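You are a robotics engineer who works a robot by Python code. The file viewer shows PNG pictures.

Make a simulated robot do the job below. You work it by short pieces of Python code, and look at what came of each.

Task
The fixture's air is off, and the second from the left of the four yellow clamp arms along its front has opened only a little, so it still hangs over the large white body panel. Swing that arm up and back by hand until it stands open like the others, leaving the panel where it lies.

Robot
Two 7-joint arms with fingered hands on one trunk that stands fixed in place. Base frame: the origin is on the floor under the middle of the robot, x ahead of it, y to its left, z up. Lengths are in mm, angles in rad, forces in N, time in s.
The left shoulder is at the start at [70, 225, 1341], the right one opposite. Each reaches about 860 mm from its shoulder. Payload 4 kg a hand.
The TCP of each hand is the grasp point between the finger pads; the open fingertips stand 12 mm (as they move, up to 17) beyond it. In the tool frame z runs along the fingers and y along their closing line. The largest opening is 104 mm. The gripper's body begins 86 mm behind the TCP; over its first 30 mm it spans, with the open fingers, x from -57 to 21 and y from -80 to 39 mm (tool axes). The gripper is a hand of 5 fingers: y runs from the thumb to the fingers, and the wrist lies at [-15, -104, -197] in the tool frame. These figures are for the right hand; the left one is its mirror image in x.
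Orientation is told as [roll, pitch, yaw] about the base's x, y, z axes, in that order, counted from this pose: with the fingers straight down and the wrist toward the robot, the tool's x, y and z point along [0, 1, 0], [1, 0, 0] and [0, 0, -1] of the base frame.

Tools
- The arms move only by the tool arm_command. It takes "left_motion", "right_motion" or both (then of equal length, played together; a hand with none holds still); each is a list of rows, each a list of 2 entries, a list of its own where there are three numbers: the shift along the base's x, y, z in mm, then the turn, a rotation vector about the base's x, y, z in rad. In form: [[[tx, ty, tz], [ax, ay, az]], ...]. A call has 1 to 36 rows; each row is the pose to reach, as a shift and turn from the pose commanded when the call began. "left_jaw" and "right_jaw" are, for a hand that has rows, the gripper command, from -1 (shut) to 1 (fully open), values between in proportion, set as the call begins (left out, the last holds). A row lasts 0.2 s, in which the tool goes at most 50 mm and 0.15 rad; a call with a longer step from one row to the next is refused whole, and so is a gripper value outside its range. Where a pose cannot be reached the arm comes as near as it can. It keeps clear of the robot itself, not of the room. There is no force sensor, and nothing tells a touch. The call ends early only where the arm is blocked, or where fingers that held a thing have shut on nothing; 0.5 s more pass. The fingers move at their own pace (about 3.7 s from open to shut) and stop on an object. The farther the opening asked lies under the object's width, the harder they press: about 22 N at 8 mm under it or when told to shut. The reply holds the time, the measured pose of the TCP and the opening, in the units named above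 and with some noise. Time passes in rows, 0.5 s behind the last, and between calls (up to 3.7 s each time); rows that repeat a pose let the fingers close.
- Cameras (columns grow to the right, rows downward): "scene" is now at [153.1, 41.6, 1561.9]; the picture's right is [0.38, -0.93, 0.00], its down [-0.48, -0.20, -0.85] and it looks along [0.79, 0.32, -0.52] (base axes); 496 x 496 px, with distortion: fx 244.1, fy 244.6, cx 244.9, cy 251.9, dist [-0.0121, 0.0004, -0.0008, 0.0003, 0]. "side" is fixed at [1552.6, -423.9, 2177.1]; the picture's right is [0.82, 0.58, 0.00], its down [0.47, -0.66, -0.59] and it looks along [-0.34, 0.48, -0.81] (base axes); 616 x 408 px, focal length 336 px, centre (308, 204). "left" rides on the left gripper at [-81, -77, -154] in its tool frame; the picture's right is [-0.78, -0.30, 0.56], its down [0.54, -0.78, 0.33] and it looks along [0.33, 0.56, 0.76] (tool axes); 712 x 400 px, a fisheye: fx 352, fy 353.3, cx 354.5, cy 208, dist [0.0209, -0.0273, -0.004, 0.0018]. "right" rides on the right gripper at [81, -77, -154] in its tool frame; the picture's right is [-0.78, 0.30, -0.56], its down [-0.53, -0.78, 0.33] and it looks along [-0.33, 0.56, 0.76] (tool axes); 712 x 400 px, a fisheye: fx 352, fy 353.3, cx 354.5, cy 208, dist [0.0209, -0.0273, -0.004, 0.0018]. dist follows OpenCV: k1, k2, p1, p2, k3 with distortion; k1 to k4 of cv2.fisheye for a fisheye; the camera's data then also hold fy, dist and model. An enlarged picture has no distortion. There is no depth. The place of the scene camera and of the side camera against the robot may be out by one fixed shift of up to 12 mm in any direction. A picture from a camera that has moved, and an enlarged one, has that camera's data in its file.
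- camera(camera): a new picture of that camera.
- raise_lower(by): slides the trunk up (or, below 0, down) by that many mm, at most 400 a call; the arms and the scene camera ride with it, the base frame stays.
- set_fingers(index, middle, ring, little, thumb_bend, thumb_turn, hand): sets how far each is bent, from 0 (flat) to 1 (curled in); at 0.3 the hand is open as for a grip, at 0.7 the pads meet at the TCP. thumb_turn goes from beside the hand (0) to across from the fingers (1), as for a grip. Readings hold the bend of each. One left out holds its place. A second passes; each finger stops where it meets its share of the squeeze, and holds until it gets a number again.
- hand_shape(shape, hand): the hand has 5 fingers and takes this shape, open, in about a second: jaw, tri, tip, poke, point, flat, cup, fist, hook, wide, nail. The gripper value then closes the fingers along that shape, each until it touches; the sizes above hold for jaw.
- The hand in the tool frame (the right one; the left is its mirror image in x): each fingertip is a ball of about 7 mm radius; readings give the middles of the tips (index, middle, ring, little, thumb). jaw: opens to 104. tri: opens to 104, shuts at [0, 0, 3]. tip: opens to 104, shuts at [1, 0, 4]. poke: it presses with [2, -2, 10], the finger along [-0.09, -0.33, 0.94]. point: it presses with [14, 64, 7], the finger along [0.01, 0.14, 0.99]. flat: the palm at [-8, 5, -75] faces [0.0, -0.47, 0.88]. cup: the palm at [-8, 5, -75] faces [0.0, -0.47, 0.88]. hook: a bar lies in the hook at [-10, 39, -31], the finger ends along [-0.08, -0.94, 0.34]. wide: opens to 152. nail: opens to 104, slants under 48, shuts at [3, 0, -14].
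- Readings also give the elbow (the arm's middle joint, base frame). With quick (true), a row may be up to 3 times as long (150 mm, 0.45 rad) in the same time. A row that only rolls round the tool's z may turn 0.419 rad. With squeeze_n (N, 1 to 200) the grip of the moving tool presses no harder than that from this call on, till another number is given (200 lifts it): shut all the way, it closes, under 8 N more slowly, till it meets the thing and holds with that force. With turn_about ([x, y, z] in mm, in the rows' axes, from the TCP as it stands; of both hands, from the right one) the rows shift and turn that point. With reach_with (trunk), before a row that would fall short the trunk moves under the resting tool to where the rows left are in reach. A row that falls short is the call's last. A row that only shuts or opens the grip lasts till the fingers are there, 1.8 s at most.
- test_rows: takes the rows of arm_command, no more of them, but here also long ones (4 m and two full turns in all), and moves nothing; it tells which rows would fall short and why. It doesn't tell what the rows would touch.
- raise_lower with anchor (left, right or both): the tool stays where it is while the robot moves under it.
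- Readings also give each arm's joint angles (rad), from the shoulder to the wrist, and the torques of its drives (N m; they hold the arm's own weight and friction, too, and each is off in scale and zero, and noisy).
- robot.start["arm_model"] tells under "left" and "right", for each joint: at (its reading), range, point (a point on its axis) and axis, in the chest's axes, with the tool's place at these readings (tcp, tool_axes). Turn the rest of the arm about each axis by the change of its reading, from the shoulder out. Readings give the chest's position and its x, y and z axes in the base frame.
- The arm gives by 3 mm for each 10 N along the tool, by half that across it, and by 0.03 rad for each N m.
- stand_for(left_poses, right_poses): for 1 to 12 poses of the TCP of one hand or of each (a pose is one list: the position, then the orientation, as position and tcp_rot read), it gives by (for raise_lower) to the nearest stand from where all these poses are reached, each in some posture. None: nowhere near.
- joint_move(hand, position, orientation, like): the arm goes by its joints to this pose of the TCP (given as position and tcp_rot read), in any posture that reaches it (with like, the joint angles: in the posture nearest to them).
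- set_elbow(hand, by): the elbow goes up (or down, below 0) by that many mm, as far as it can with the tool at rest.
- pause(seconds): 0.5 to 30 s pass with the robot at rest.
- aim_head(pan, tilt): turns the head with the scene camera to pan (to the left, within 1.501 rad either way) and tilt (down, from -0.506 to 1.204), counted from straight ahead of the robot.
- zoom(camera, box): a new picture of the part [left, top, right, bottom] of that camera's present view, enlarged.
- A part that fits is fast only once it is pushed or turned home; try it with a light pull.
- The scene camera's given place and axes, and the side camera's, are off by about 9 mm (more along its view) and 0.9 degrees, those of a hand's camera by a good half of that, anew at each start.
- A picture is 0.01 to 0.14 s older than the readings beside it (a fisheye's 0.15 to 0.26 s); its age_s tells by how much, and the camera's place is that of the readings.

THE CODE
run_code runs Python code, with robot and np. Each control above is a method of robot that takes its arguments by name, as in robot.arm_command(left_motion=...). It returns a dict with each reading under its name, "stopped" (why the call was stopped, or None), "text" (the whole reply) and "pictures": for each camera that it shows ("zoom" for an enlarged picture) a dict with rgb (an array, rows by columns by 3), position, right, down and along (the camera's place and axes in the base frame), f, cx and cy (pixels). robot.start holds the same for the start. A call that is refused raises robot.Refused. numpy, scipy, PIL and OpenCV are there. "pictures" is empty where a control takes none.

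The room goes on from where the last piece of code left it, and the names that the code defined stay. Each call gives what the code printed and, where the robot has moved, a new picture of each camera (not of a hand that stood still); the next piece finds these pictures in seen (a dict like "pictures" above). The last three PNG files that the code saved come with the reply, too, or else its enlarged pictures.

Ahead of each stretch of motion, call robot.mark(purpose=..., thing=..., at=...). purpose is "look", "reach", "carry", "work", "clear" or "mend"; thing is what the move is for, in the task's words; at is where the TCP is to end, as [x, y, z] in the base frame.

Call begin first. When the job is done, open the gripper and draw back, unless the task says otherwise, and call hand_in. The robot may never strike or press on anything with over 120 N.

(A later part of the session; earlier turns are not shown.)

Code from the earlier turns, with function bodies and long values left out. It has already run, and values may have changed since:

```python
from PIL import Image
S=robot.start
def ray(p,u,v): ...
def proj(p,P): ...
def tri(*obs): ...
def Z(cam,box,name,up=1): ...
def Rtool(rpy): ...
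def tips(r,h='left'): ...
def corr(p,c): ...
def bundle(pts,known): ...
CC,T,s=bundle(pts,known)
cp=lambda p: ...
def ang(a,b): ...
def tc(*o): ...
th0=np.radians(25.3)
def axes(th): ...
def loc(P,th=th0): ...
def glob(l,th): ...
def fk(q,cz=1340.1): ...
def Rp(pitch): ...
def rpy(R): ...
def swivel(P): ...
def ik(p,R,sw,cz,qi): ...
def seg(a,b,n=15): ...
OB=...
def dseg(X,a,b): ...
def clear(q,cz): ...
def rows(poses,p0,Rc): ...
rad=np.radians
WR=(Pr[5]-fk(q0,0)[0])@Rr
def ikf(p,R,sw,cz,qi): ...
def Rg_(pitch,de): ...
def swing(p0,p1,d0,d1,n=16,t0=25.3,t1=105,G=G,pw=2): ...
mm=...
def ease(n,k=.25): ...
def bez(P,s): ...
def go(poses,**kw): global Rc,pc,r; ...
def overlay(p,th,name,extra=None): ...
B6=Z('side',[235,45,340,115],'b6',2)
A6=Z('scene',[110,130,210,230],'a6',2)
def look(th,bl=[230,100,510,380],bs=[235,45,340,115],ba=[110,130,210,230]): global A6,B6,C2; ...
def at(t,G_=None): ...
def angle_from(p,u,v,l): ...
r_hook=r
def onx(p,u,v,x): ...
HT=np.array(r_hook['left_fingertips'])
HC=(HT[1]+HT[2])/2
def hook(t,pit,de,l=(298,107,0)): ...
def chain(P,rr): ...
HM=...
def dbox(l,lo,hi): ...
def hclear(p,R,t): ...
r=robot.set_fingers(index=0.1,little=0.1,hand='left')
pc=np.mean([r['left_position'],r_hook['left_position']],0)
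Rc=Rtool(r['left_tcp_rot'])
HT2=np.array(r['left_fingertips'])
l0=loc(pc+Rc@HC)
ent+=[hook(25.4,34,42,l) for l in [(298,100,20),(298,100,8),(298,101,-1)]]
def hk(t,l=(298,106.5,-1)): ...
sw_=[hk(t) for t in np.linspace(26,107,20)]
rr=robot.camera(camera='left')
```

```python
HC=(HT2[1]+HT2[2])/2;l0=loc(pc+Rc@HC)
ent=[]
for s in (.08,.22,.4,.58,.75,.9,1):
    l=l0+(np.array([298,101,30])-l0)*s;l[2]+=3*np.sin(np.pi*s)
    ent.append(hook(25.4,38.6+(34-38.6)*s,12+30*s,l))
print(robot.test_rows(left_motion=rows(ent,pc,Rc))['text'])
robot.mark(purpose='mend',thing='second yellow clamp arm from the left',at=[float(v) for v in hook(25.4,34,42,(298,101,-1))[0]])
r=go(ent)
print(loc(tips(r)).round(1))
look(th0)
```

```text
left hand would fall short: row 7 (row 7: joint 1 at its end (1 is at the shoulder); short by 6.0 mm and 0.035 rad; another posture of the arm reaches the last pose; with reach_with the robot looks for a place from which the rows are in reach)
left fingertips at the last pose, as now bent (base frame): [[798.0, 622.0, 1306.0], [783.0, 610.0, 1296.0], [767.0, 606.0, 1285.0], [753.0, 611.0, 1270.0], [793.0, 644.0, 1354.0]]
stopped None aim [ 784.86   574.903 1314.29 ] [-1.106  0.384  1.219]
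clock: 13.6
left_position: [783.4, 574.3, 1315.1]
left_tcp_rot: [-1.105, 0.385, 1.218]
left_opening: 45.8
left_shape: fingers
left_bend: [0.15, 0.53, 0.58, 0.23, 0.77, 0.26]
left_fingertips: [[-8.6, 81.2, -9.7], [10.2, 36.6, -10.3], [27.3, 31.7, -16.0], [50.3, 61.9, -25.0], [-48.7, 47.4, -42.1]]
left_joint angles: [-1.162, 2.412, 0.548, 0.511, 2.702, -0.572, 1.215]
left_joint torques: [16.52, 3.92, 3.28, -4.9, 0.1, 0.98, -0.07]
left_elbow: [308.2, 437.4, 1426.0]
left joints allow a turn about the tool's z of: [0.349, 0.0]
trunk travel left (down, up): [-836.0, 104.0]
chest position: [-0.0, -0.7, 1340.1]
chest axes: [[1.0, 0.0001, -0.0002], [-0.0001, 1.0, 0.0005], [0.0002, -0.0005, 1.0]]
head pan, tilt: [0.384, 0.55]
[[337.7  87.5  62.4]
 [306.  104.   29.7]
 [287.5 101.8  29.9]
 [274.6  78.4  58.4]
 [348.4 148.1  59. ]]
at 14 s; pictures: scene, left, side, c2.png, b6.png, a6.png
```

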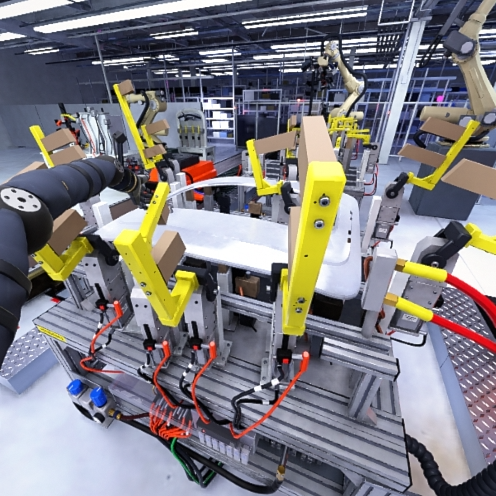

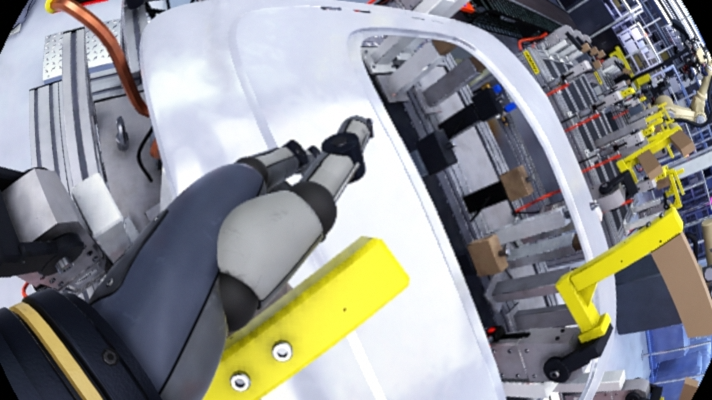

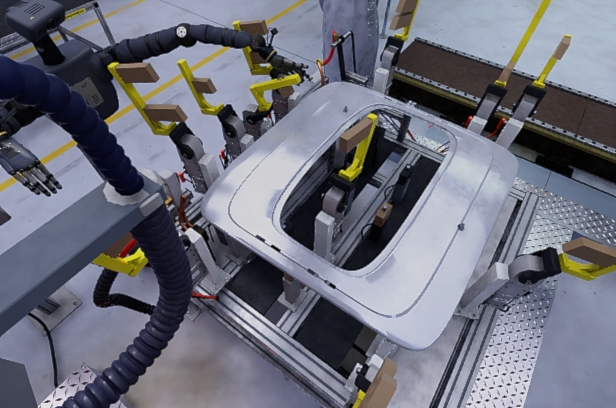

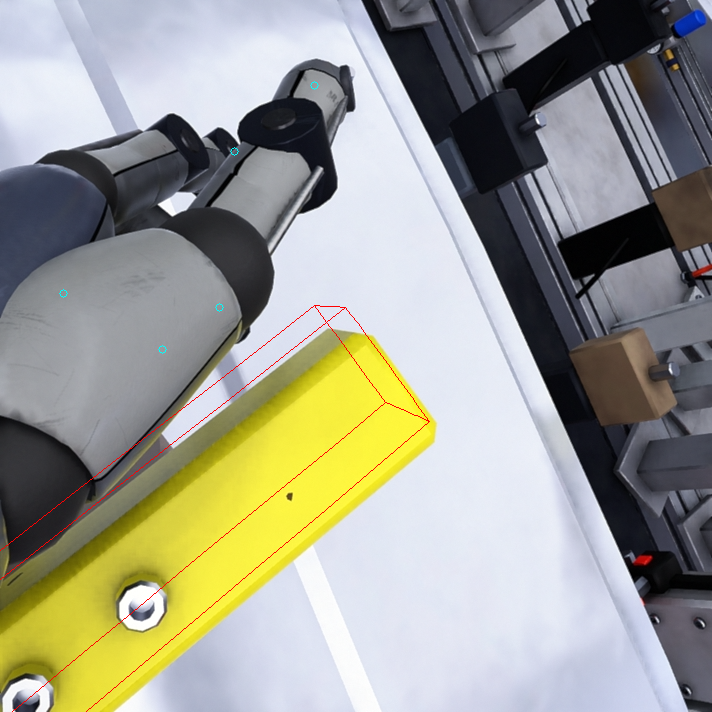

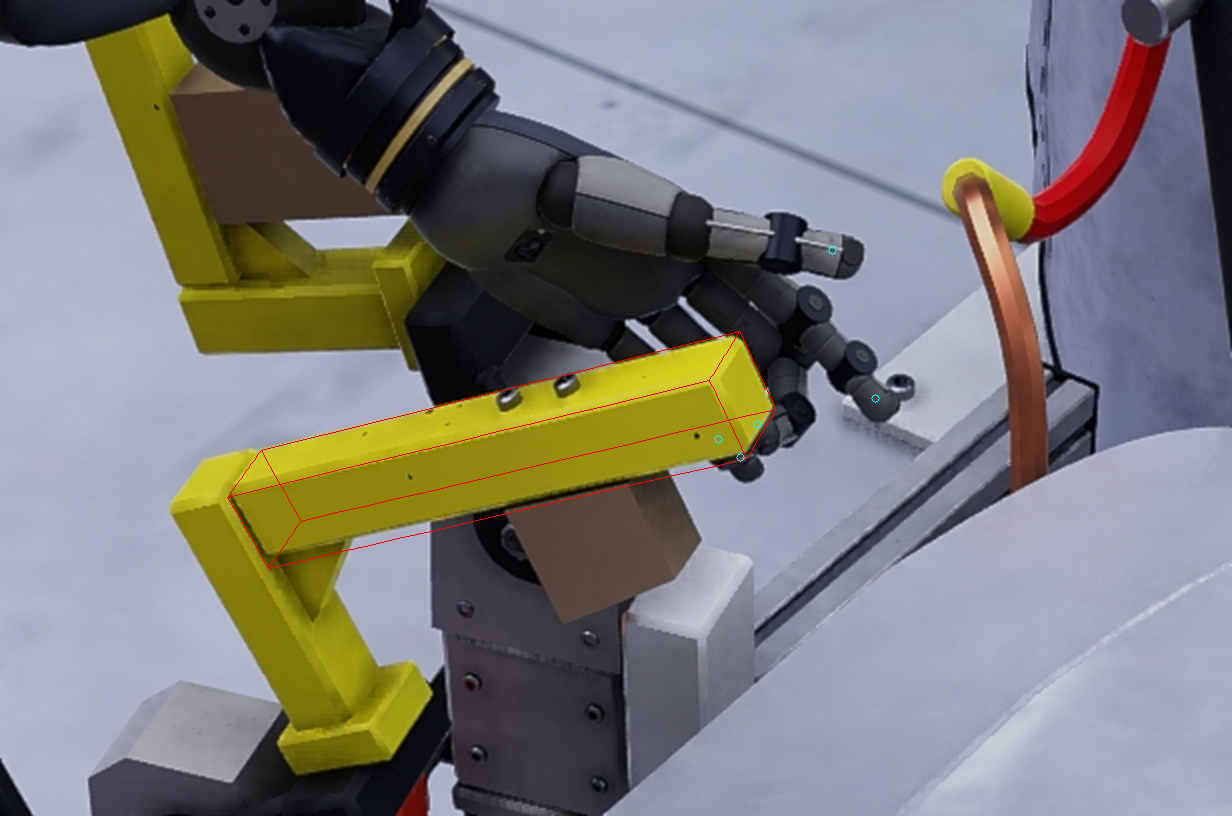

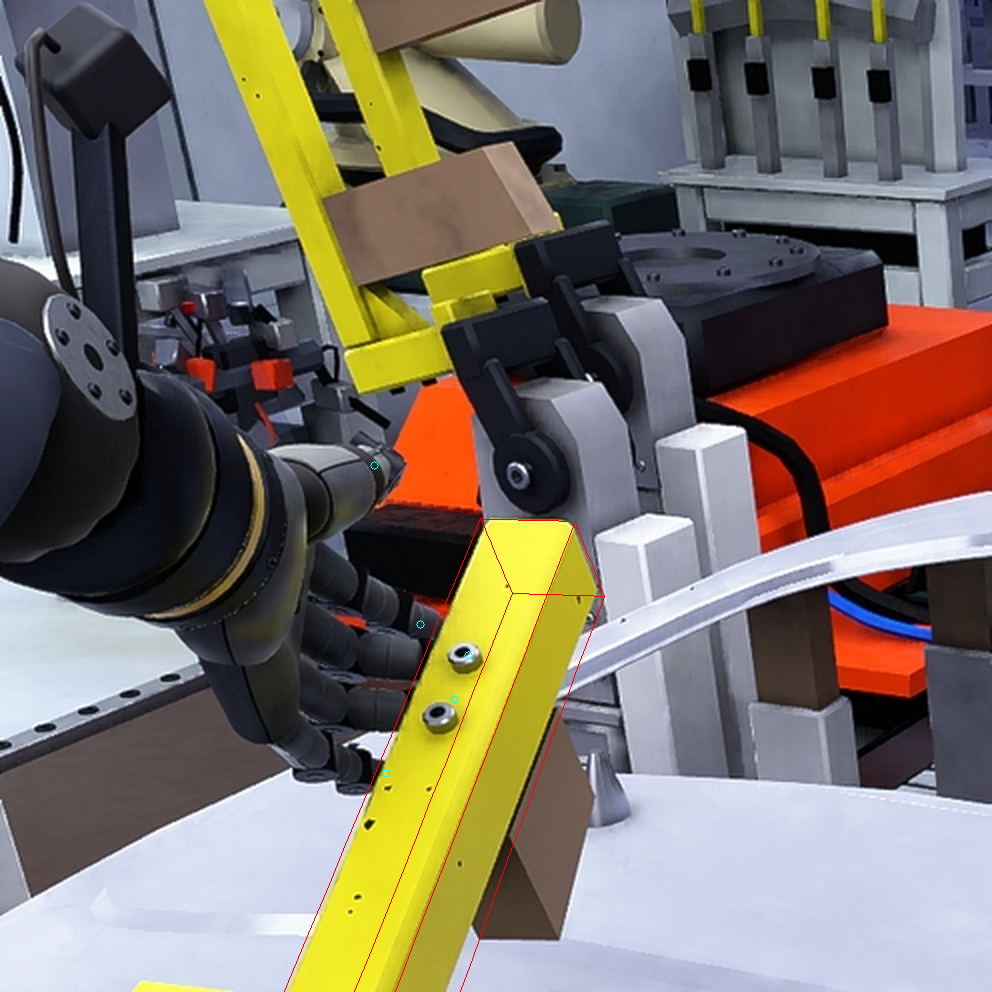

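```python
r_free=r
def hk(t,l=(298,106.5,-2)):
    s=(t-25.4)/79.6;return hook(t,34-26*s,42+10*s,l)
ins=[hook(25.4,34,42,l) for l in [(298,100,20),(298,100,8),(298,101,-1)]]
up=[hk(t) for t in (25.4,26.6,28.2,30,32,34,35.5)]
tt=robot.test_rows(left_motion=rows(ins+up+[hk(t) for t in np.linspace(39,107,18)],pc,Rc))['text'];print(tt)
if tt.startswith('every'):
    robot.mark(purpose='work',thing='second yellow clamp arm from the left',at=[float(v) for v in hk(105)[0]])
    r=go(ins+up)
    print(loc(tips(r),rad(35.5)).round(1))
    look(rad(35.5),bs=[220,35,340,115],ba=[90,130,210,250])
```

```text
every row is in reach
left fingertips at the last pose, as now bent (base frame): [[419.0, 496.0, 1348.0], [392.0, 460.0, 1334.0], [382.0, 458.0, 1317.0], [390.0, 488.0, 1292.0], [379.0, 489.0, 1394.0]]
stopped None aim [ 748.807  531.074 1355.31 ] [-1.163  0.358  1.18 ]
clock: 16.1
left_position: [756.2, 530.5, 1341.8]
left_tcp_rot: [-1.171, 0.376, 1.16]
left_opening: 46.0
left_shape: fingers
left_bend: [0.1, 0.43, 0.51, 0.11, 0.77, 0.21]
left_fingertips: [[-10.2, 85.5, -12.2], [10.3, 46.2, -6.9], [29.0, 38.5, -13.0], [53.8, 69.9, -29.6], [-48.7, 47.4, -42.1]]
left_joint angles: [-0.833, 2.283, 0.442, 1.014, 2.304, -0.379, 1.581]
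left_joint torques: [21.62, 9.29, 8.25, -6.93, 0.0, 1.58, -0.17]
left_elbow: [245.7, 468.5, 1474.7]
left joints allow a turn about the tool's z of: [0.524, -0.698]
trunk travel left (down, up): [-836.0, 104.0]
chest position: [6.5, 0.9, 1341.0]
chest axes: [[1.0, -0.0004, -0.0054], [0.0004, 1.0, -0.0019], [0.0054, 0.0019, 1.0]]
head pan, tilt: [0.384, 0.55]
[[336.7  68.4  30.9]
 [308.6  82.2  -0.9]
 [287.6  83.7  -2.2]
 [268.7  64.3  31.6]
 [352.9 127.8  25.1]]
at 16 s; pictures: scene, right, left, side, c2.png, b6.png, a6.png
```

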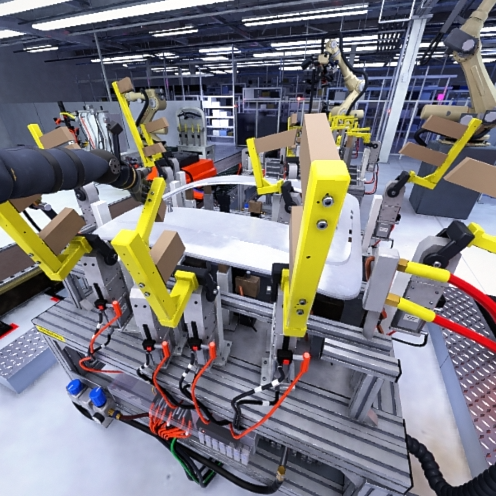

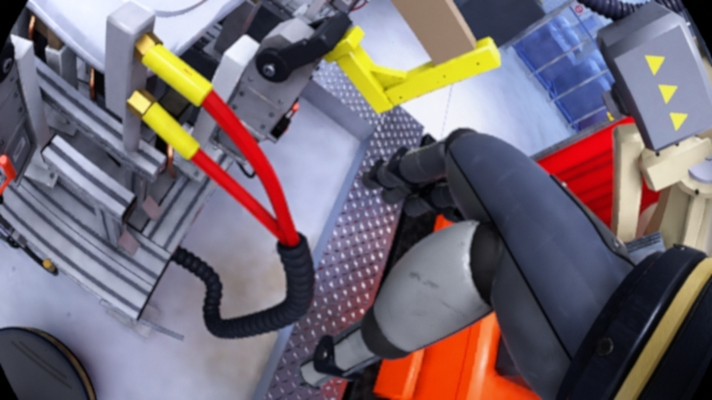

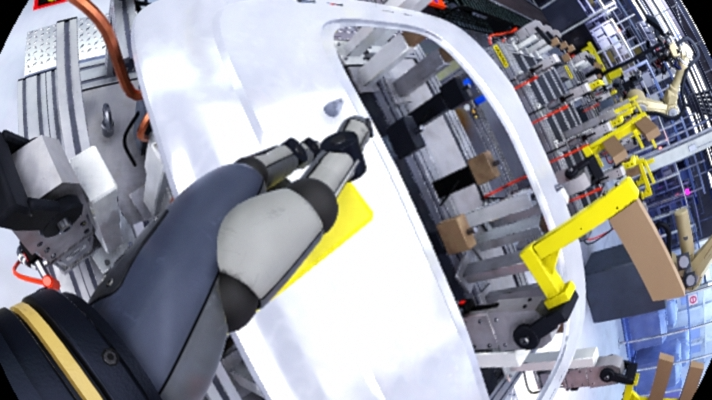

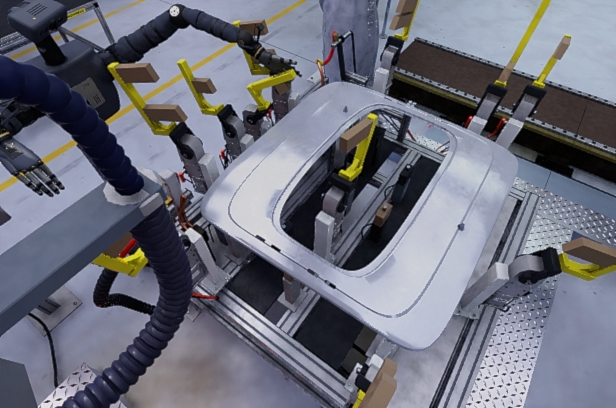

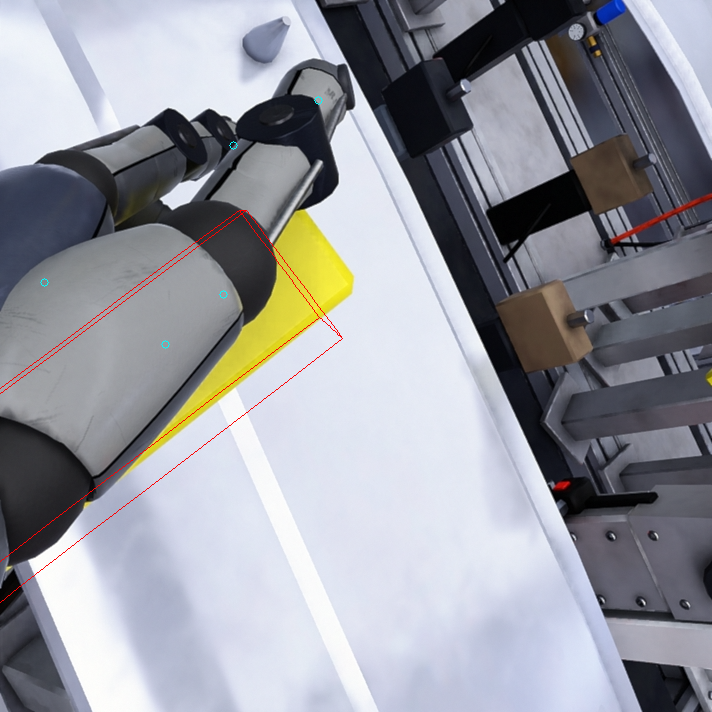

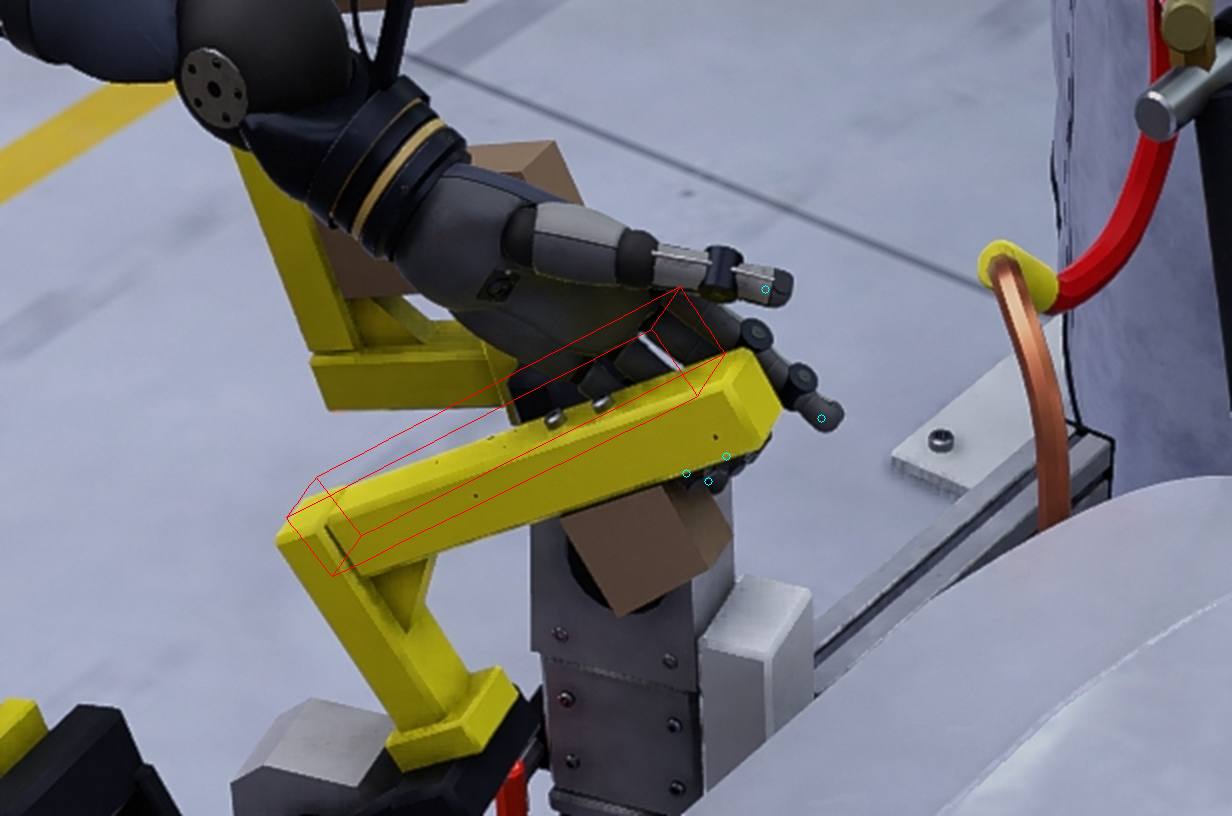

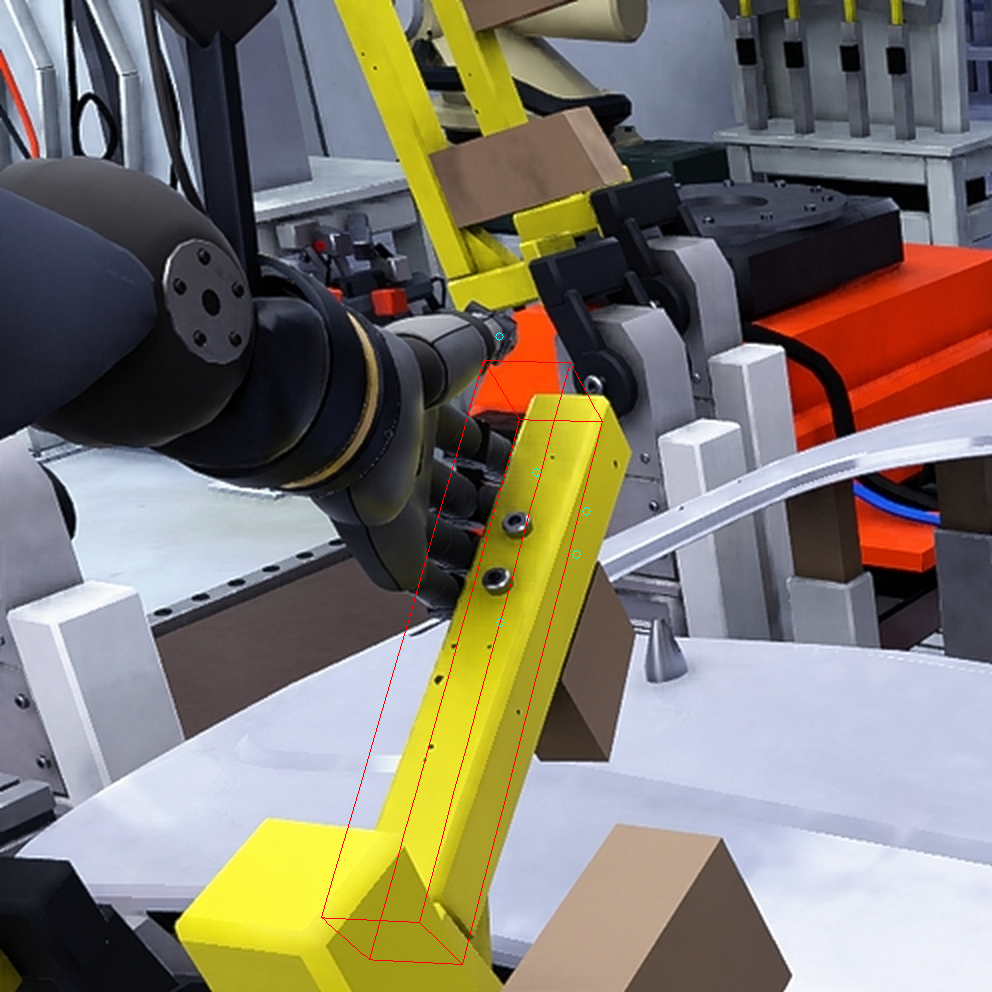

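```python
print(angle_from(B6,601,403,loc(T['b1'])),angle_from(B6,747,349,loc(T['tipTL'])))
L=(301,106.5,-2)
ts=35.5+(104-35.5)*ease(26,.15)
ps=[hk(t,(298+3*min(1,(i+1)/4),106.5,-2)) for i,t in enumerate(ts)]
tt=robot.test_rows(left_motion=rows(ps+[hk(109,L)],pc,Rc))['text'];print(tt)
if tt.startswith('every'):
    r=go(ps)
    print(loc(tips(r),rad(101)).round(1))
    look(rad(105),bs=[150,20,300,130],ba=[0,170,200,370])
```

```text
(np.float64(29.9), np.float64(3.1)) (np.float64(29.85), np.float64(0.4))
every row is in reach
left fingertips at the last pose, as now bent (base frame): [[411.0, 499.0, 1346.0], [388.0, 462.0, 1328.0], [377.0, 459.0, 1312.0], [381.0, 493.0, 1286.0], [369.0, 487.0, 1390.0]]
stopped None aim [ 393.116  427.596 1359.934] [-1.481  0.114  0.96 ]
clock: 21.8
left_position: [400.7, 427.9, 1358.7]
left_tcp_rot: [-1.493, 0.107, 0.936]
left_opening: 46.0
left_shape: fingers
left_bend: [0.1, 0.51, 0.44, 0.11, 0.77, 0.21]
left_fingertips: [[-10.2, 85.5, -12.2], [10.1, 38.0, -10.6], [27.9, 44.8, -12.9], [53.8, 69.9, -29.6], [-48.7, 47.4, -42.1]]
left_joint angles: [0.867, 2.433, -1.171, 2.436, 2.012, 0.328, 1.461]
left_joint torques: [-1.56, 8.72, 6.11, 0.47, -0.26, 0.91, -0.06]
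left_elbow: [-106.5, 453.1, 1501.8]
left joints allow a turn about the tool's z of: [6.283, -2.443]
trunk travel left (down, up): [-836.0, 104.0]
chest position: [4.0, 1.8, 1340.5]
chest axes: [[1.0, 0.0006, -0.0035], [-0.0006, 1.0, -0.0016], [0.0035, 0.0016, 1.0]]
head pan, tilt: [0.384, 0.55]
[[306.4  65.4  25.7]
 [299.  107.   -4.1]
 [280.8 108.8   1.8]
 [253.  107.5  30.1]
 [358.3  99.   26.9]]
at 22 s; pictures: scene, left, side, c2.png, b6.png, a6.png
```

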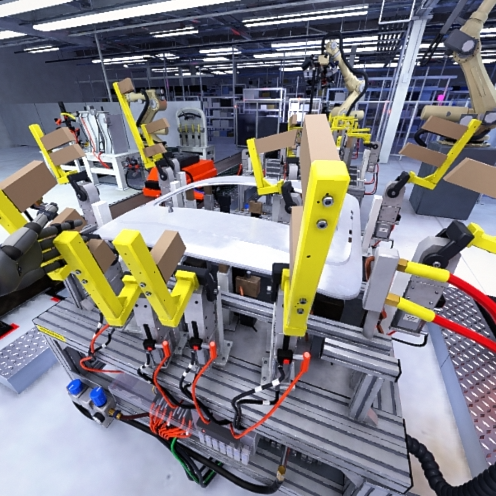

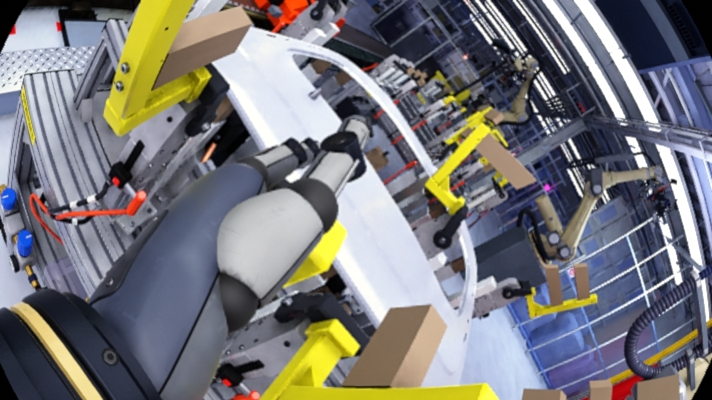

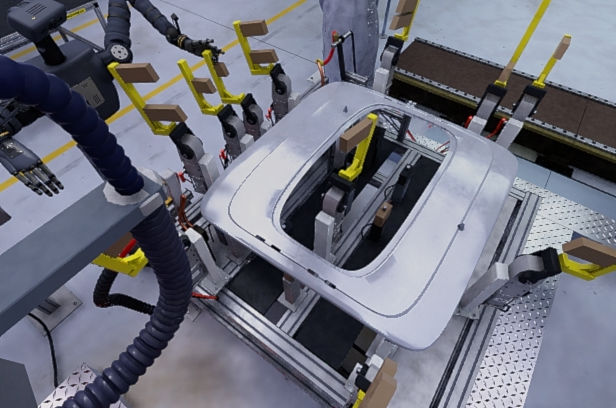

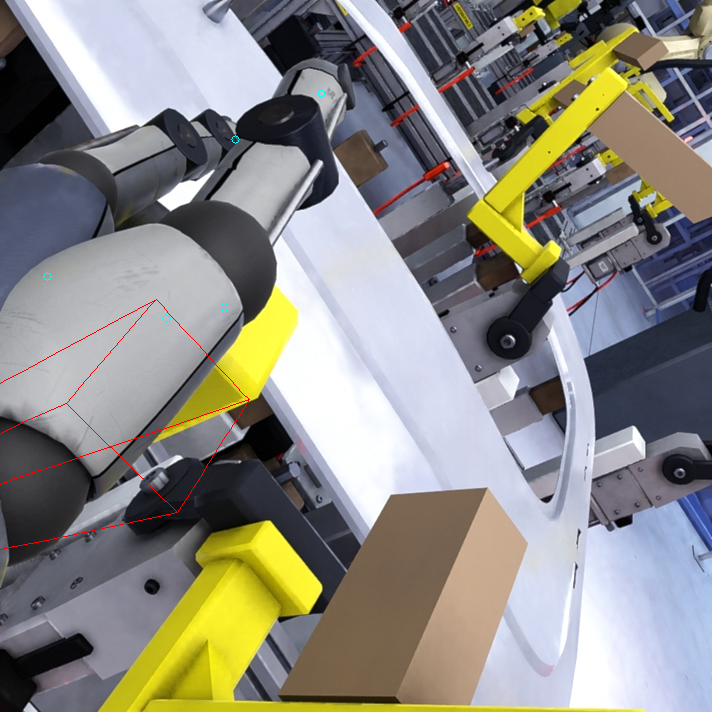

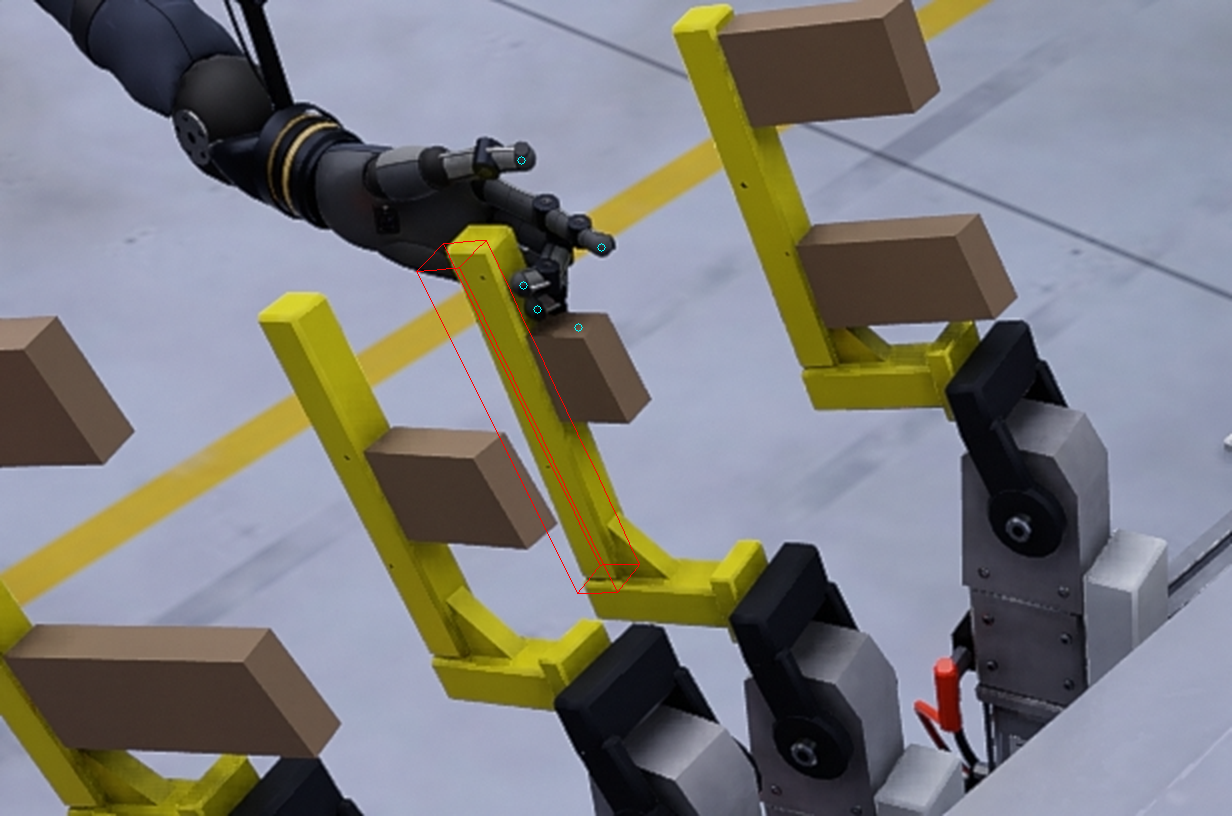

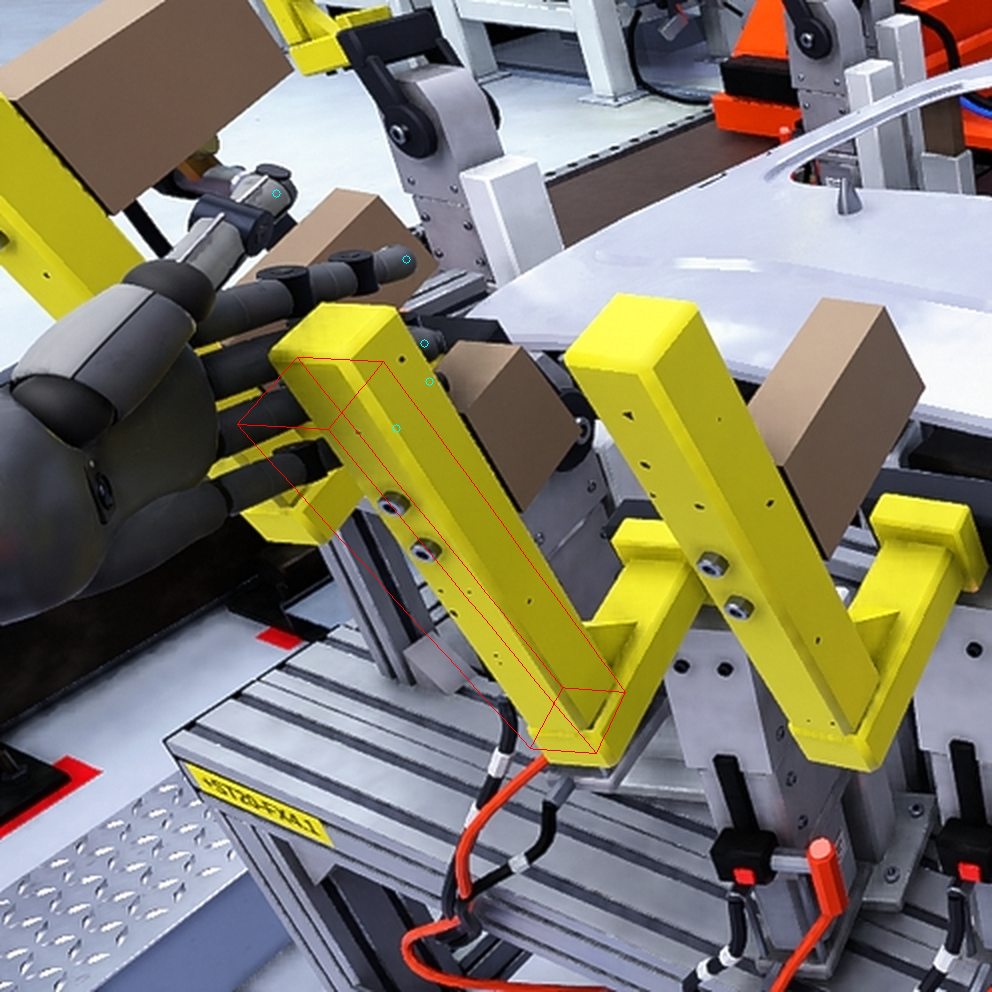

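```python
print(angle_from(B6,483,278,loc(T['spot1'])),angle_from(A6,389,505,loc(T['b1'])),angle_from(A6,402,359,loc(T['spot1'])))
ps=[hk(t,L) for t in (105.3,106.8,108.1,109)]
r=go(ps)
print(loc(tips(r),rad(105)).round(1))
look(rad(105),bs=[150,20,300,130],ba=[0,170,200,370])
```

```text
(np.float64(100.55), np.float64(2.4)) (np.float64(101.3), np.float64(5.4)) (np.float64(101.25), np.float64(3.7))
stopped None aim [ 370.556  421.086 1343.148] [-1.499  0.093  0.947]
clock: 23.1
left_position: [379.5, 422.0, 1343.4]
left_tcp_rot: [-1.508, 0.073, 0.931]
left_opening: 46.0
left_shape: fingers
left_bend: [0.1, 0.52, 0.45, 0.11, 0.77, 0.21]
left_fingertips: [[-10.2, 85.5, -12.2], [9.4, 36.2, -9.5], [26.7, 43.2, -13.2], [53.8, 69.9, -29.6], [-48.7, 47.4, -42.1]]
left_joint angles: [0.965, 2.457, -1.325, 2.487, 1.88, 0.368, 1.466]
left_joint torques: [-3.85, 7.07, 3.2, 2.1, -0.38, -0.61, -0.02]
left_elbow: [-127.9, 447.0, 1484.6]
left joints allow a turn about the tool's z of: [6.283, -2.443]
trunk travel left (down, up): [-836.0, 104.0]
chest position: [5.1, 2.5, 1340.0]
chest axes: [[1.0, -0.0004, -0.0039], [0.0004, 1.0, -0.0009], [0.0039, 0.0009, 1.0]]
head pan, tilt: [0.384, 0.55]
[[303.7  68.3  25.8]
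 [298.5 110.8  -5.6]
 [281.1 113.6   1.6]
 [251.8 112.1  30.9]
 [356.8 100.1  26.8]]
at 23 s; pictures: scene, left, side, c2.png, b6.png, a6.png
```

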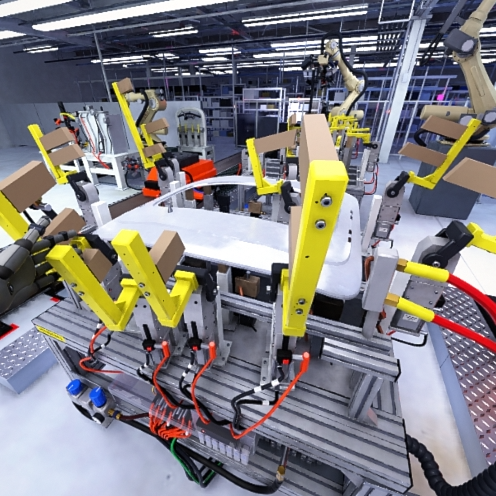

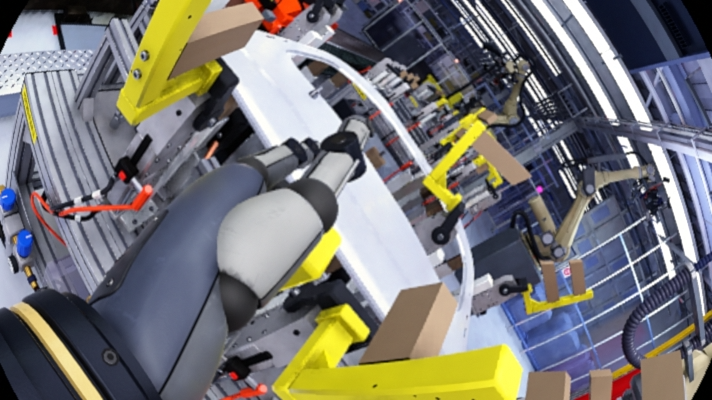

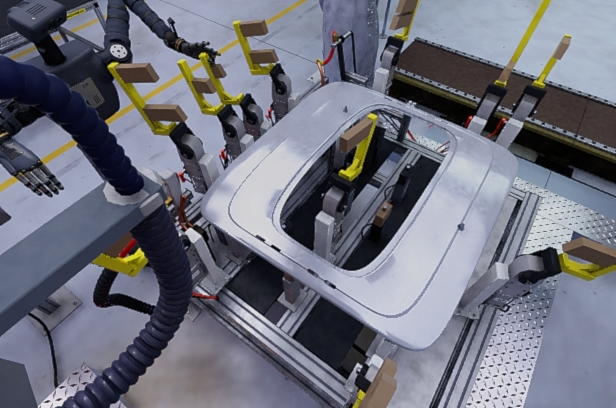

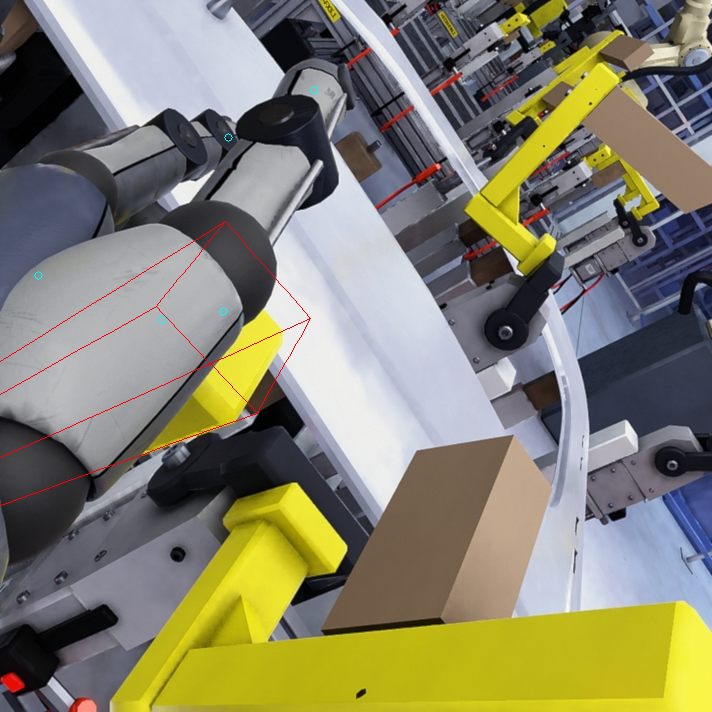

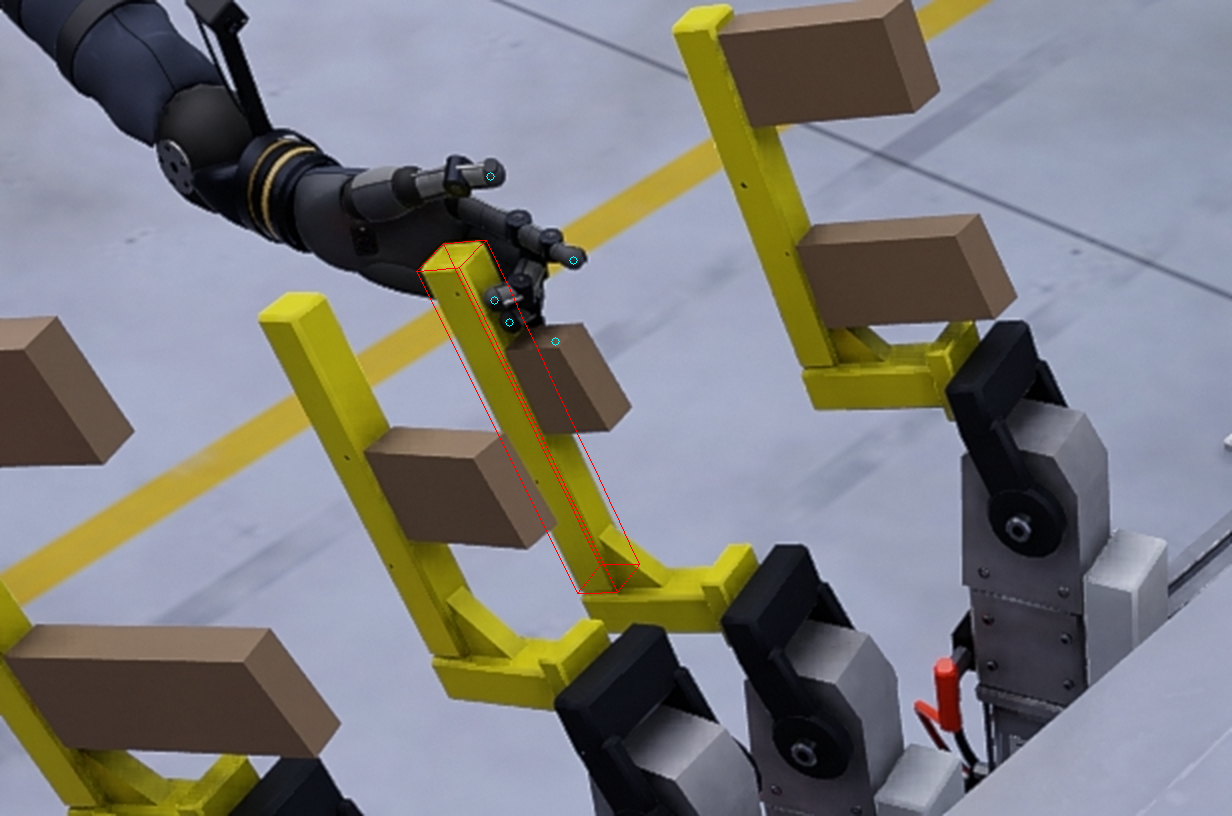

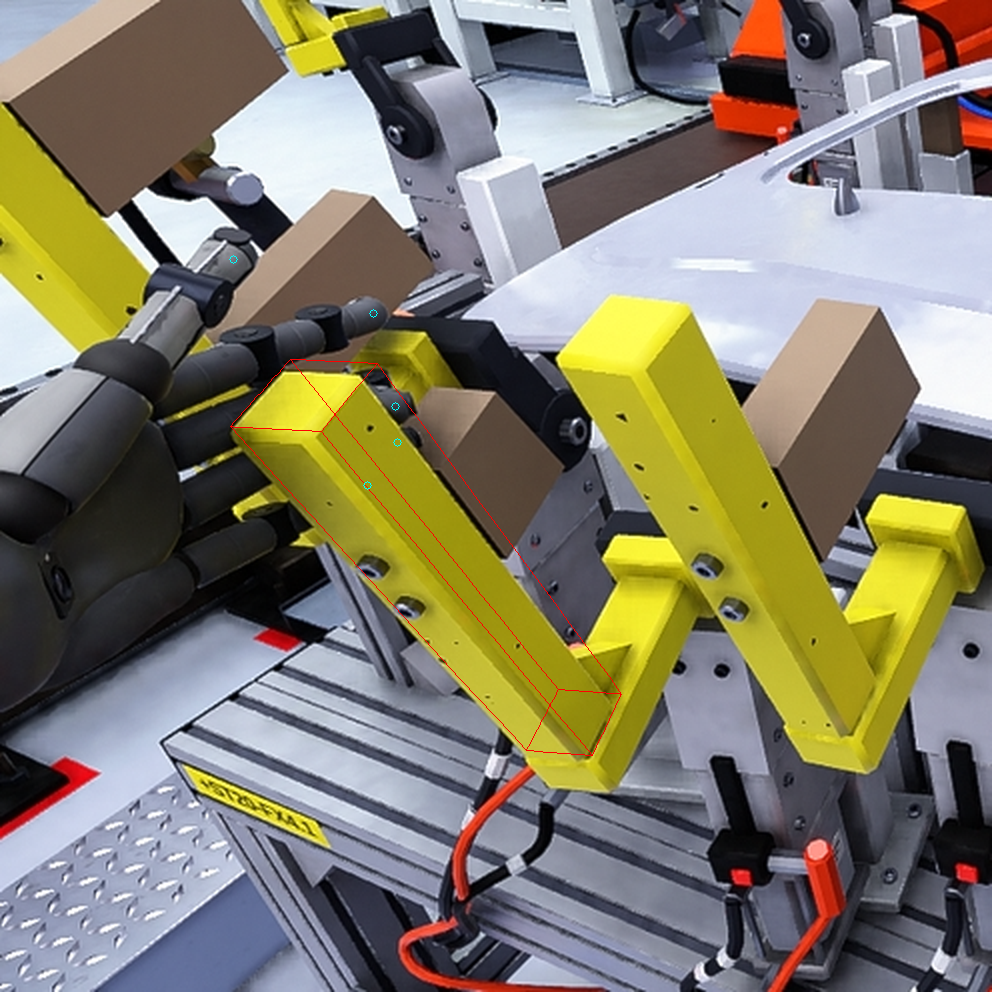

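```python
print(angle_from(B6,458,294,loc(T['spot1'])))
Re=Rc.copy()
def hp(l,R): return glob(l,rad(105))-R@HC,R
out=[hp(l,Re) for l in [(297,112,-1),(303,97,4),(320,92,14),(348,92,26),(378,94,34)]]
p1=out[-1][0];p2=np.array([350.,462.,1495.])
out2=[(p1+(p2-p1)*s,Rg_(6.7+13*s,52.5-6*s)) for s in (.2,.5,.8,1)]
for p,R in out+out2: print(p.round(),hclear(p,R,105))
tt=robot.test_rows(left_motion=rows(out+out2,pc,Rc))['text'];print(tt)
if tt.startswith('every'):
    robot.mark(purpose='clear',thing='second yellow clamp arm from the left',at=[float(v) for v in p2])
    r=go(out+out2)
    if not r['stopped']:
        r=robot.hand_shape(shape='jaw',hand='left');print(r['left_opening'],r['left_shape'],tips(r).round())
    B6=Z('side',[150,10,300,130],'b6',2);B6['cam']='side';overlay(cp(B6),rad(105),'b6')
    now=robot.camera(camera='side')['pictures']['side']['rgb']
    d=np.abs(now.astype(int)-S['pictures']['side']['rgb']).clip(0,85)*3
    Image.fromarray(d.astype(np.uint8)).resize((1232,816)).save('diff.png')
```

```text
(np.float64(104.85), np.float64(2.1))
[ 383.  426. 1351.] {'mid': 11, 'midtip': 5, 'ring': -3, 'ringtip': -9, 'palm': 17, 'wrist': 59, 'thumb': 33, 'cam': 135, 'arm1': 142, 'arm3': 109}
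[ 394.  434. 1361.] {'mid': 21, 'midtip': 20, 'ring': 10, 'ringtip': 6, 'palm': 20, 'wrist': 49, 'thumb': 45, 'cam': 133, 'arm1': 131, 'arm3': 116}
[ 392.  444. 1379.] {'mid': 34, 'midtip': 25, 'ring': 22, 'ringtip': 11, 'palm': 30, 'wrist': 56, 'thumb': 65, 'cam': 148, 'arm1': 121, 'arm3': 126}
[ 381.  454. 1406.] {'mid': 46, 'midtip': 38, 'ring': 30, 'ringtip': 19, 'palm': 45, 'wrist': 78, 'thumb': 94, 'cam': 176, 'arm1': 110, 'arm3': 136}
[ 370.  458. 1434.] {'mid': 68, 'midtip': 62, 'ring': 50, 'ringtip': 45, 'palm': 65, 'wrist': 104, 'thumb': 123, 'cam': 206, 'arm1': 108, 'arm3': 144}
[ 366.  459. 1446.] {'mid': 77, 'midtip': 73, 'ring': 59, 'ringtip': 56, 'palm': 76, 'wrist': 118, 'thumb': 135, 'cam': 221, 'arm1': 111, 'arm3': 147}
[ 360.  460. 1465.] {'mid': 92, 'midtip': 89, 'ring': 76, 'ringtip': 74, 'palm': 95, 'wrist': 141, 'thumb': 152, 'cam': 244, 'arm1': 116, 'arm3': 154}
[ 354.  461. 1483.] {'mid': 109, 'midtip': 107, 'ring': 93, 'ringtip': 94, 'palm': 115, 'wrist': 164, 'thumb': 169, 'cam': 268, 'arm1': 125, 'arm3': 163}
[ 350.  462. 1495.] {'mid': 121, 'midtip': 119, 'ring': 106, 'ringtip': 107, 'palm': 130, 'wrist': 180, 'thumb': 181, 'cam': 284, 'arm1': 131, 'arm3': 169}
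every row is in reach
left fingertips at the last pose, as now bent (base frame): [[381.0, 543.0, 1486.0], [355.0, 498.0, 1479.0], [350.0, 504.0, 1462.0], [340.0, 532.0, 1434.0], [352.0, 529.0, 1539.0]]
stopped None aim [ 350.  462. 1495.] [-1.329  0.247  1.079]
clock: 25.5
left_position: [347.8, 461.8, 1494.2]
left_tcp_rot: [-1.329, 0.25, 1.084]
left_opening: 46.3
left_shape: fingers
left_bend: [0.1, 0.53, 0.58, 0.11, 0.77, 0.22]
left_fingertips: [[-10.2, 85.5, -12.2], [9.4, 36.2, -9.5], [27.8, 30.6, -15.2], [53.0, 69.5, -29.8], [-48.7, 47.4, -42.1]]
left_joint angles: [1.33, 2.353, -0.689, 2.187, 1.948, -0.798, 1.843]
left_joint torques: [-3.33, 2.48, 5.86, -3.1, -0.17, 1.14, -0.18]
left_elbow: [-143.4, 467.7, 1410.7]
left joints allow a turn about the tool's z of: [4.189, -1.92]
trunk travel left (down, up): [-836.0, 104.0]
chest position: [0.1, 0.1, 1340.9]
chest axes: [[1.0, 0.0, 0.0002], [0.0, 1.0, 0.0002], [-0.0002, -0.0002, 1.0]]
head pan, tilt: [0.384, 0.55]
97.1 jaw [[ 378.  512. 1484.]
 [ 374.  509. 1468.]
 [ 367.  511. 1454.]
 [ 344.  519. 1441.]
 [ 329.  415. 1512.]]
at 27 s; pictures: scene, right, left, side, b6.png, diff.png
```

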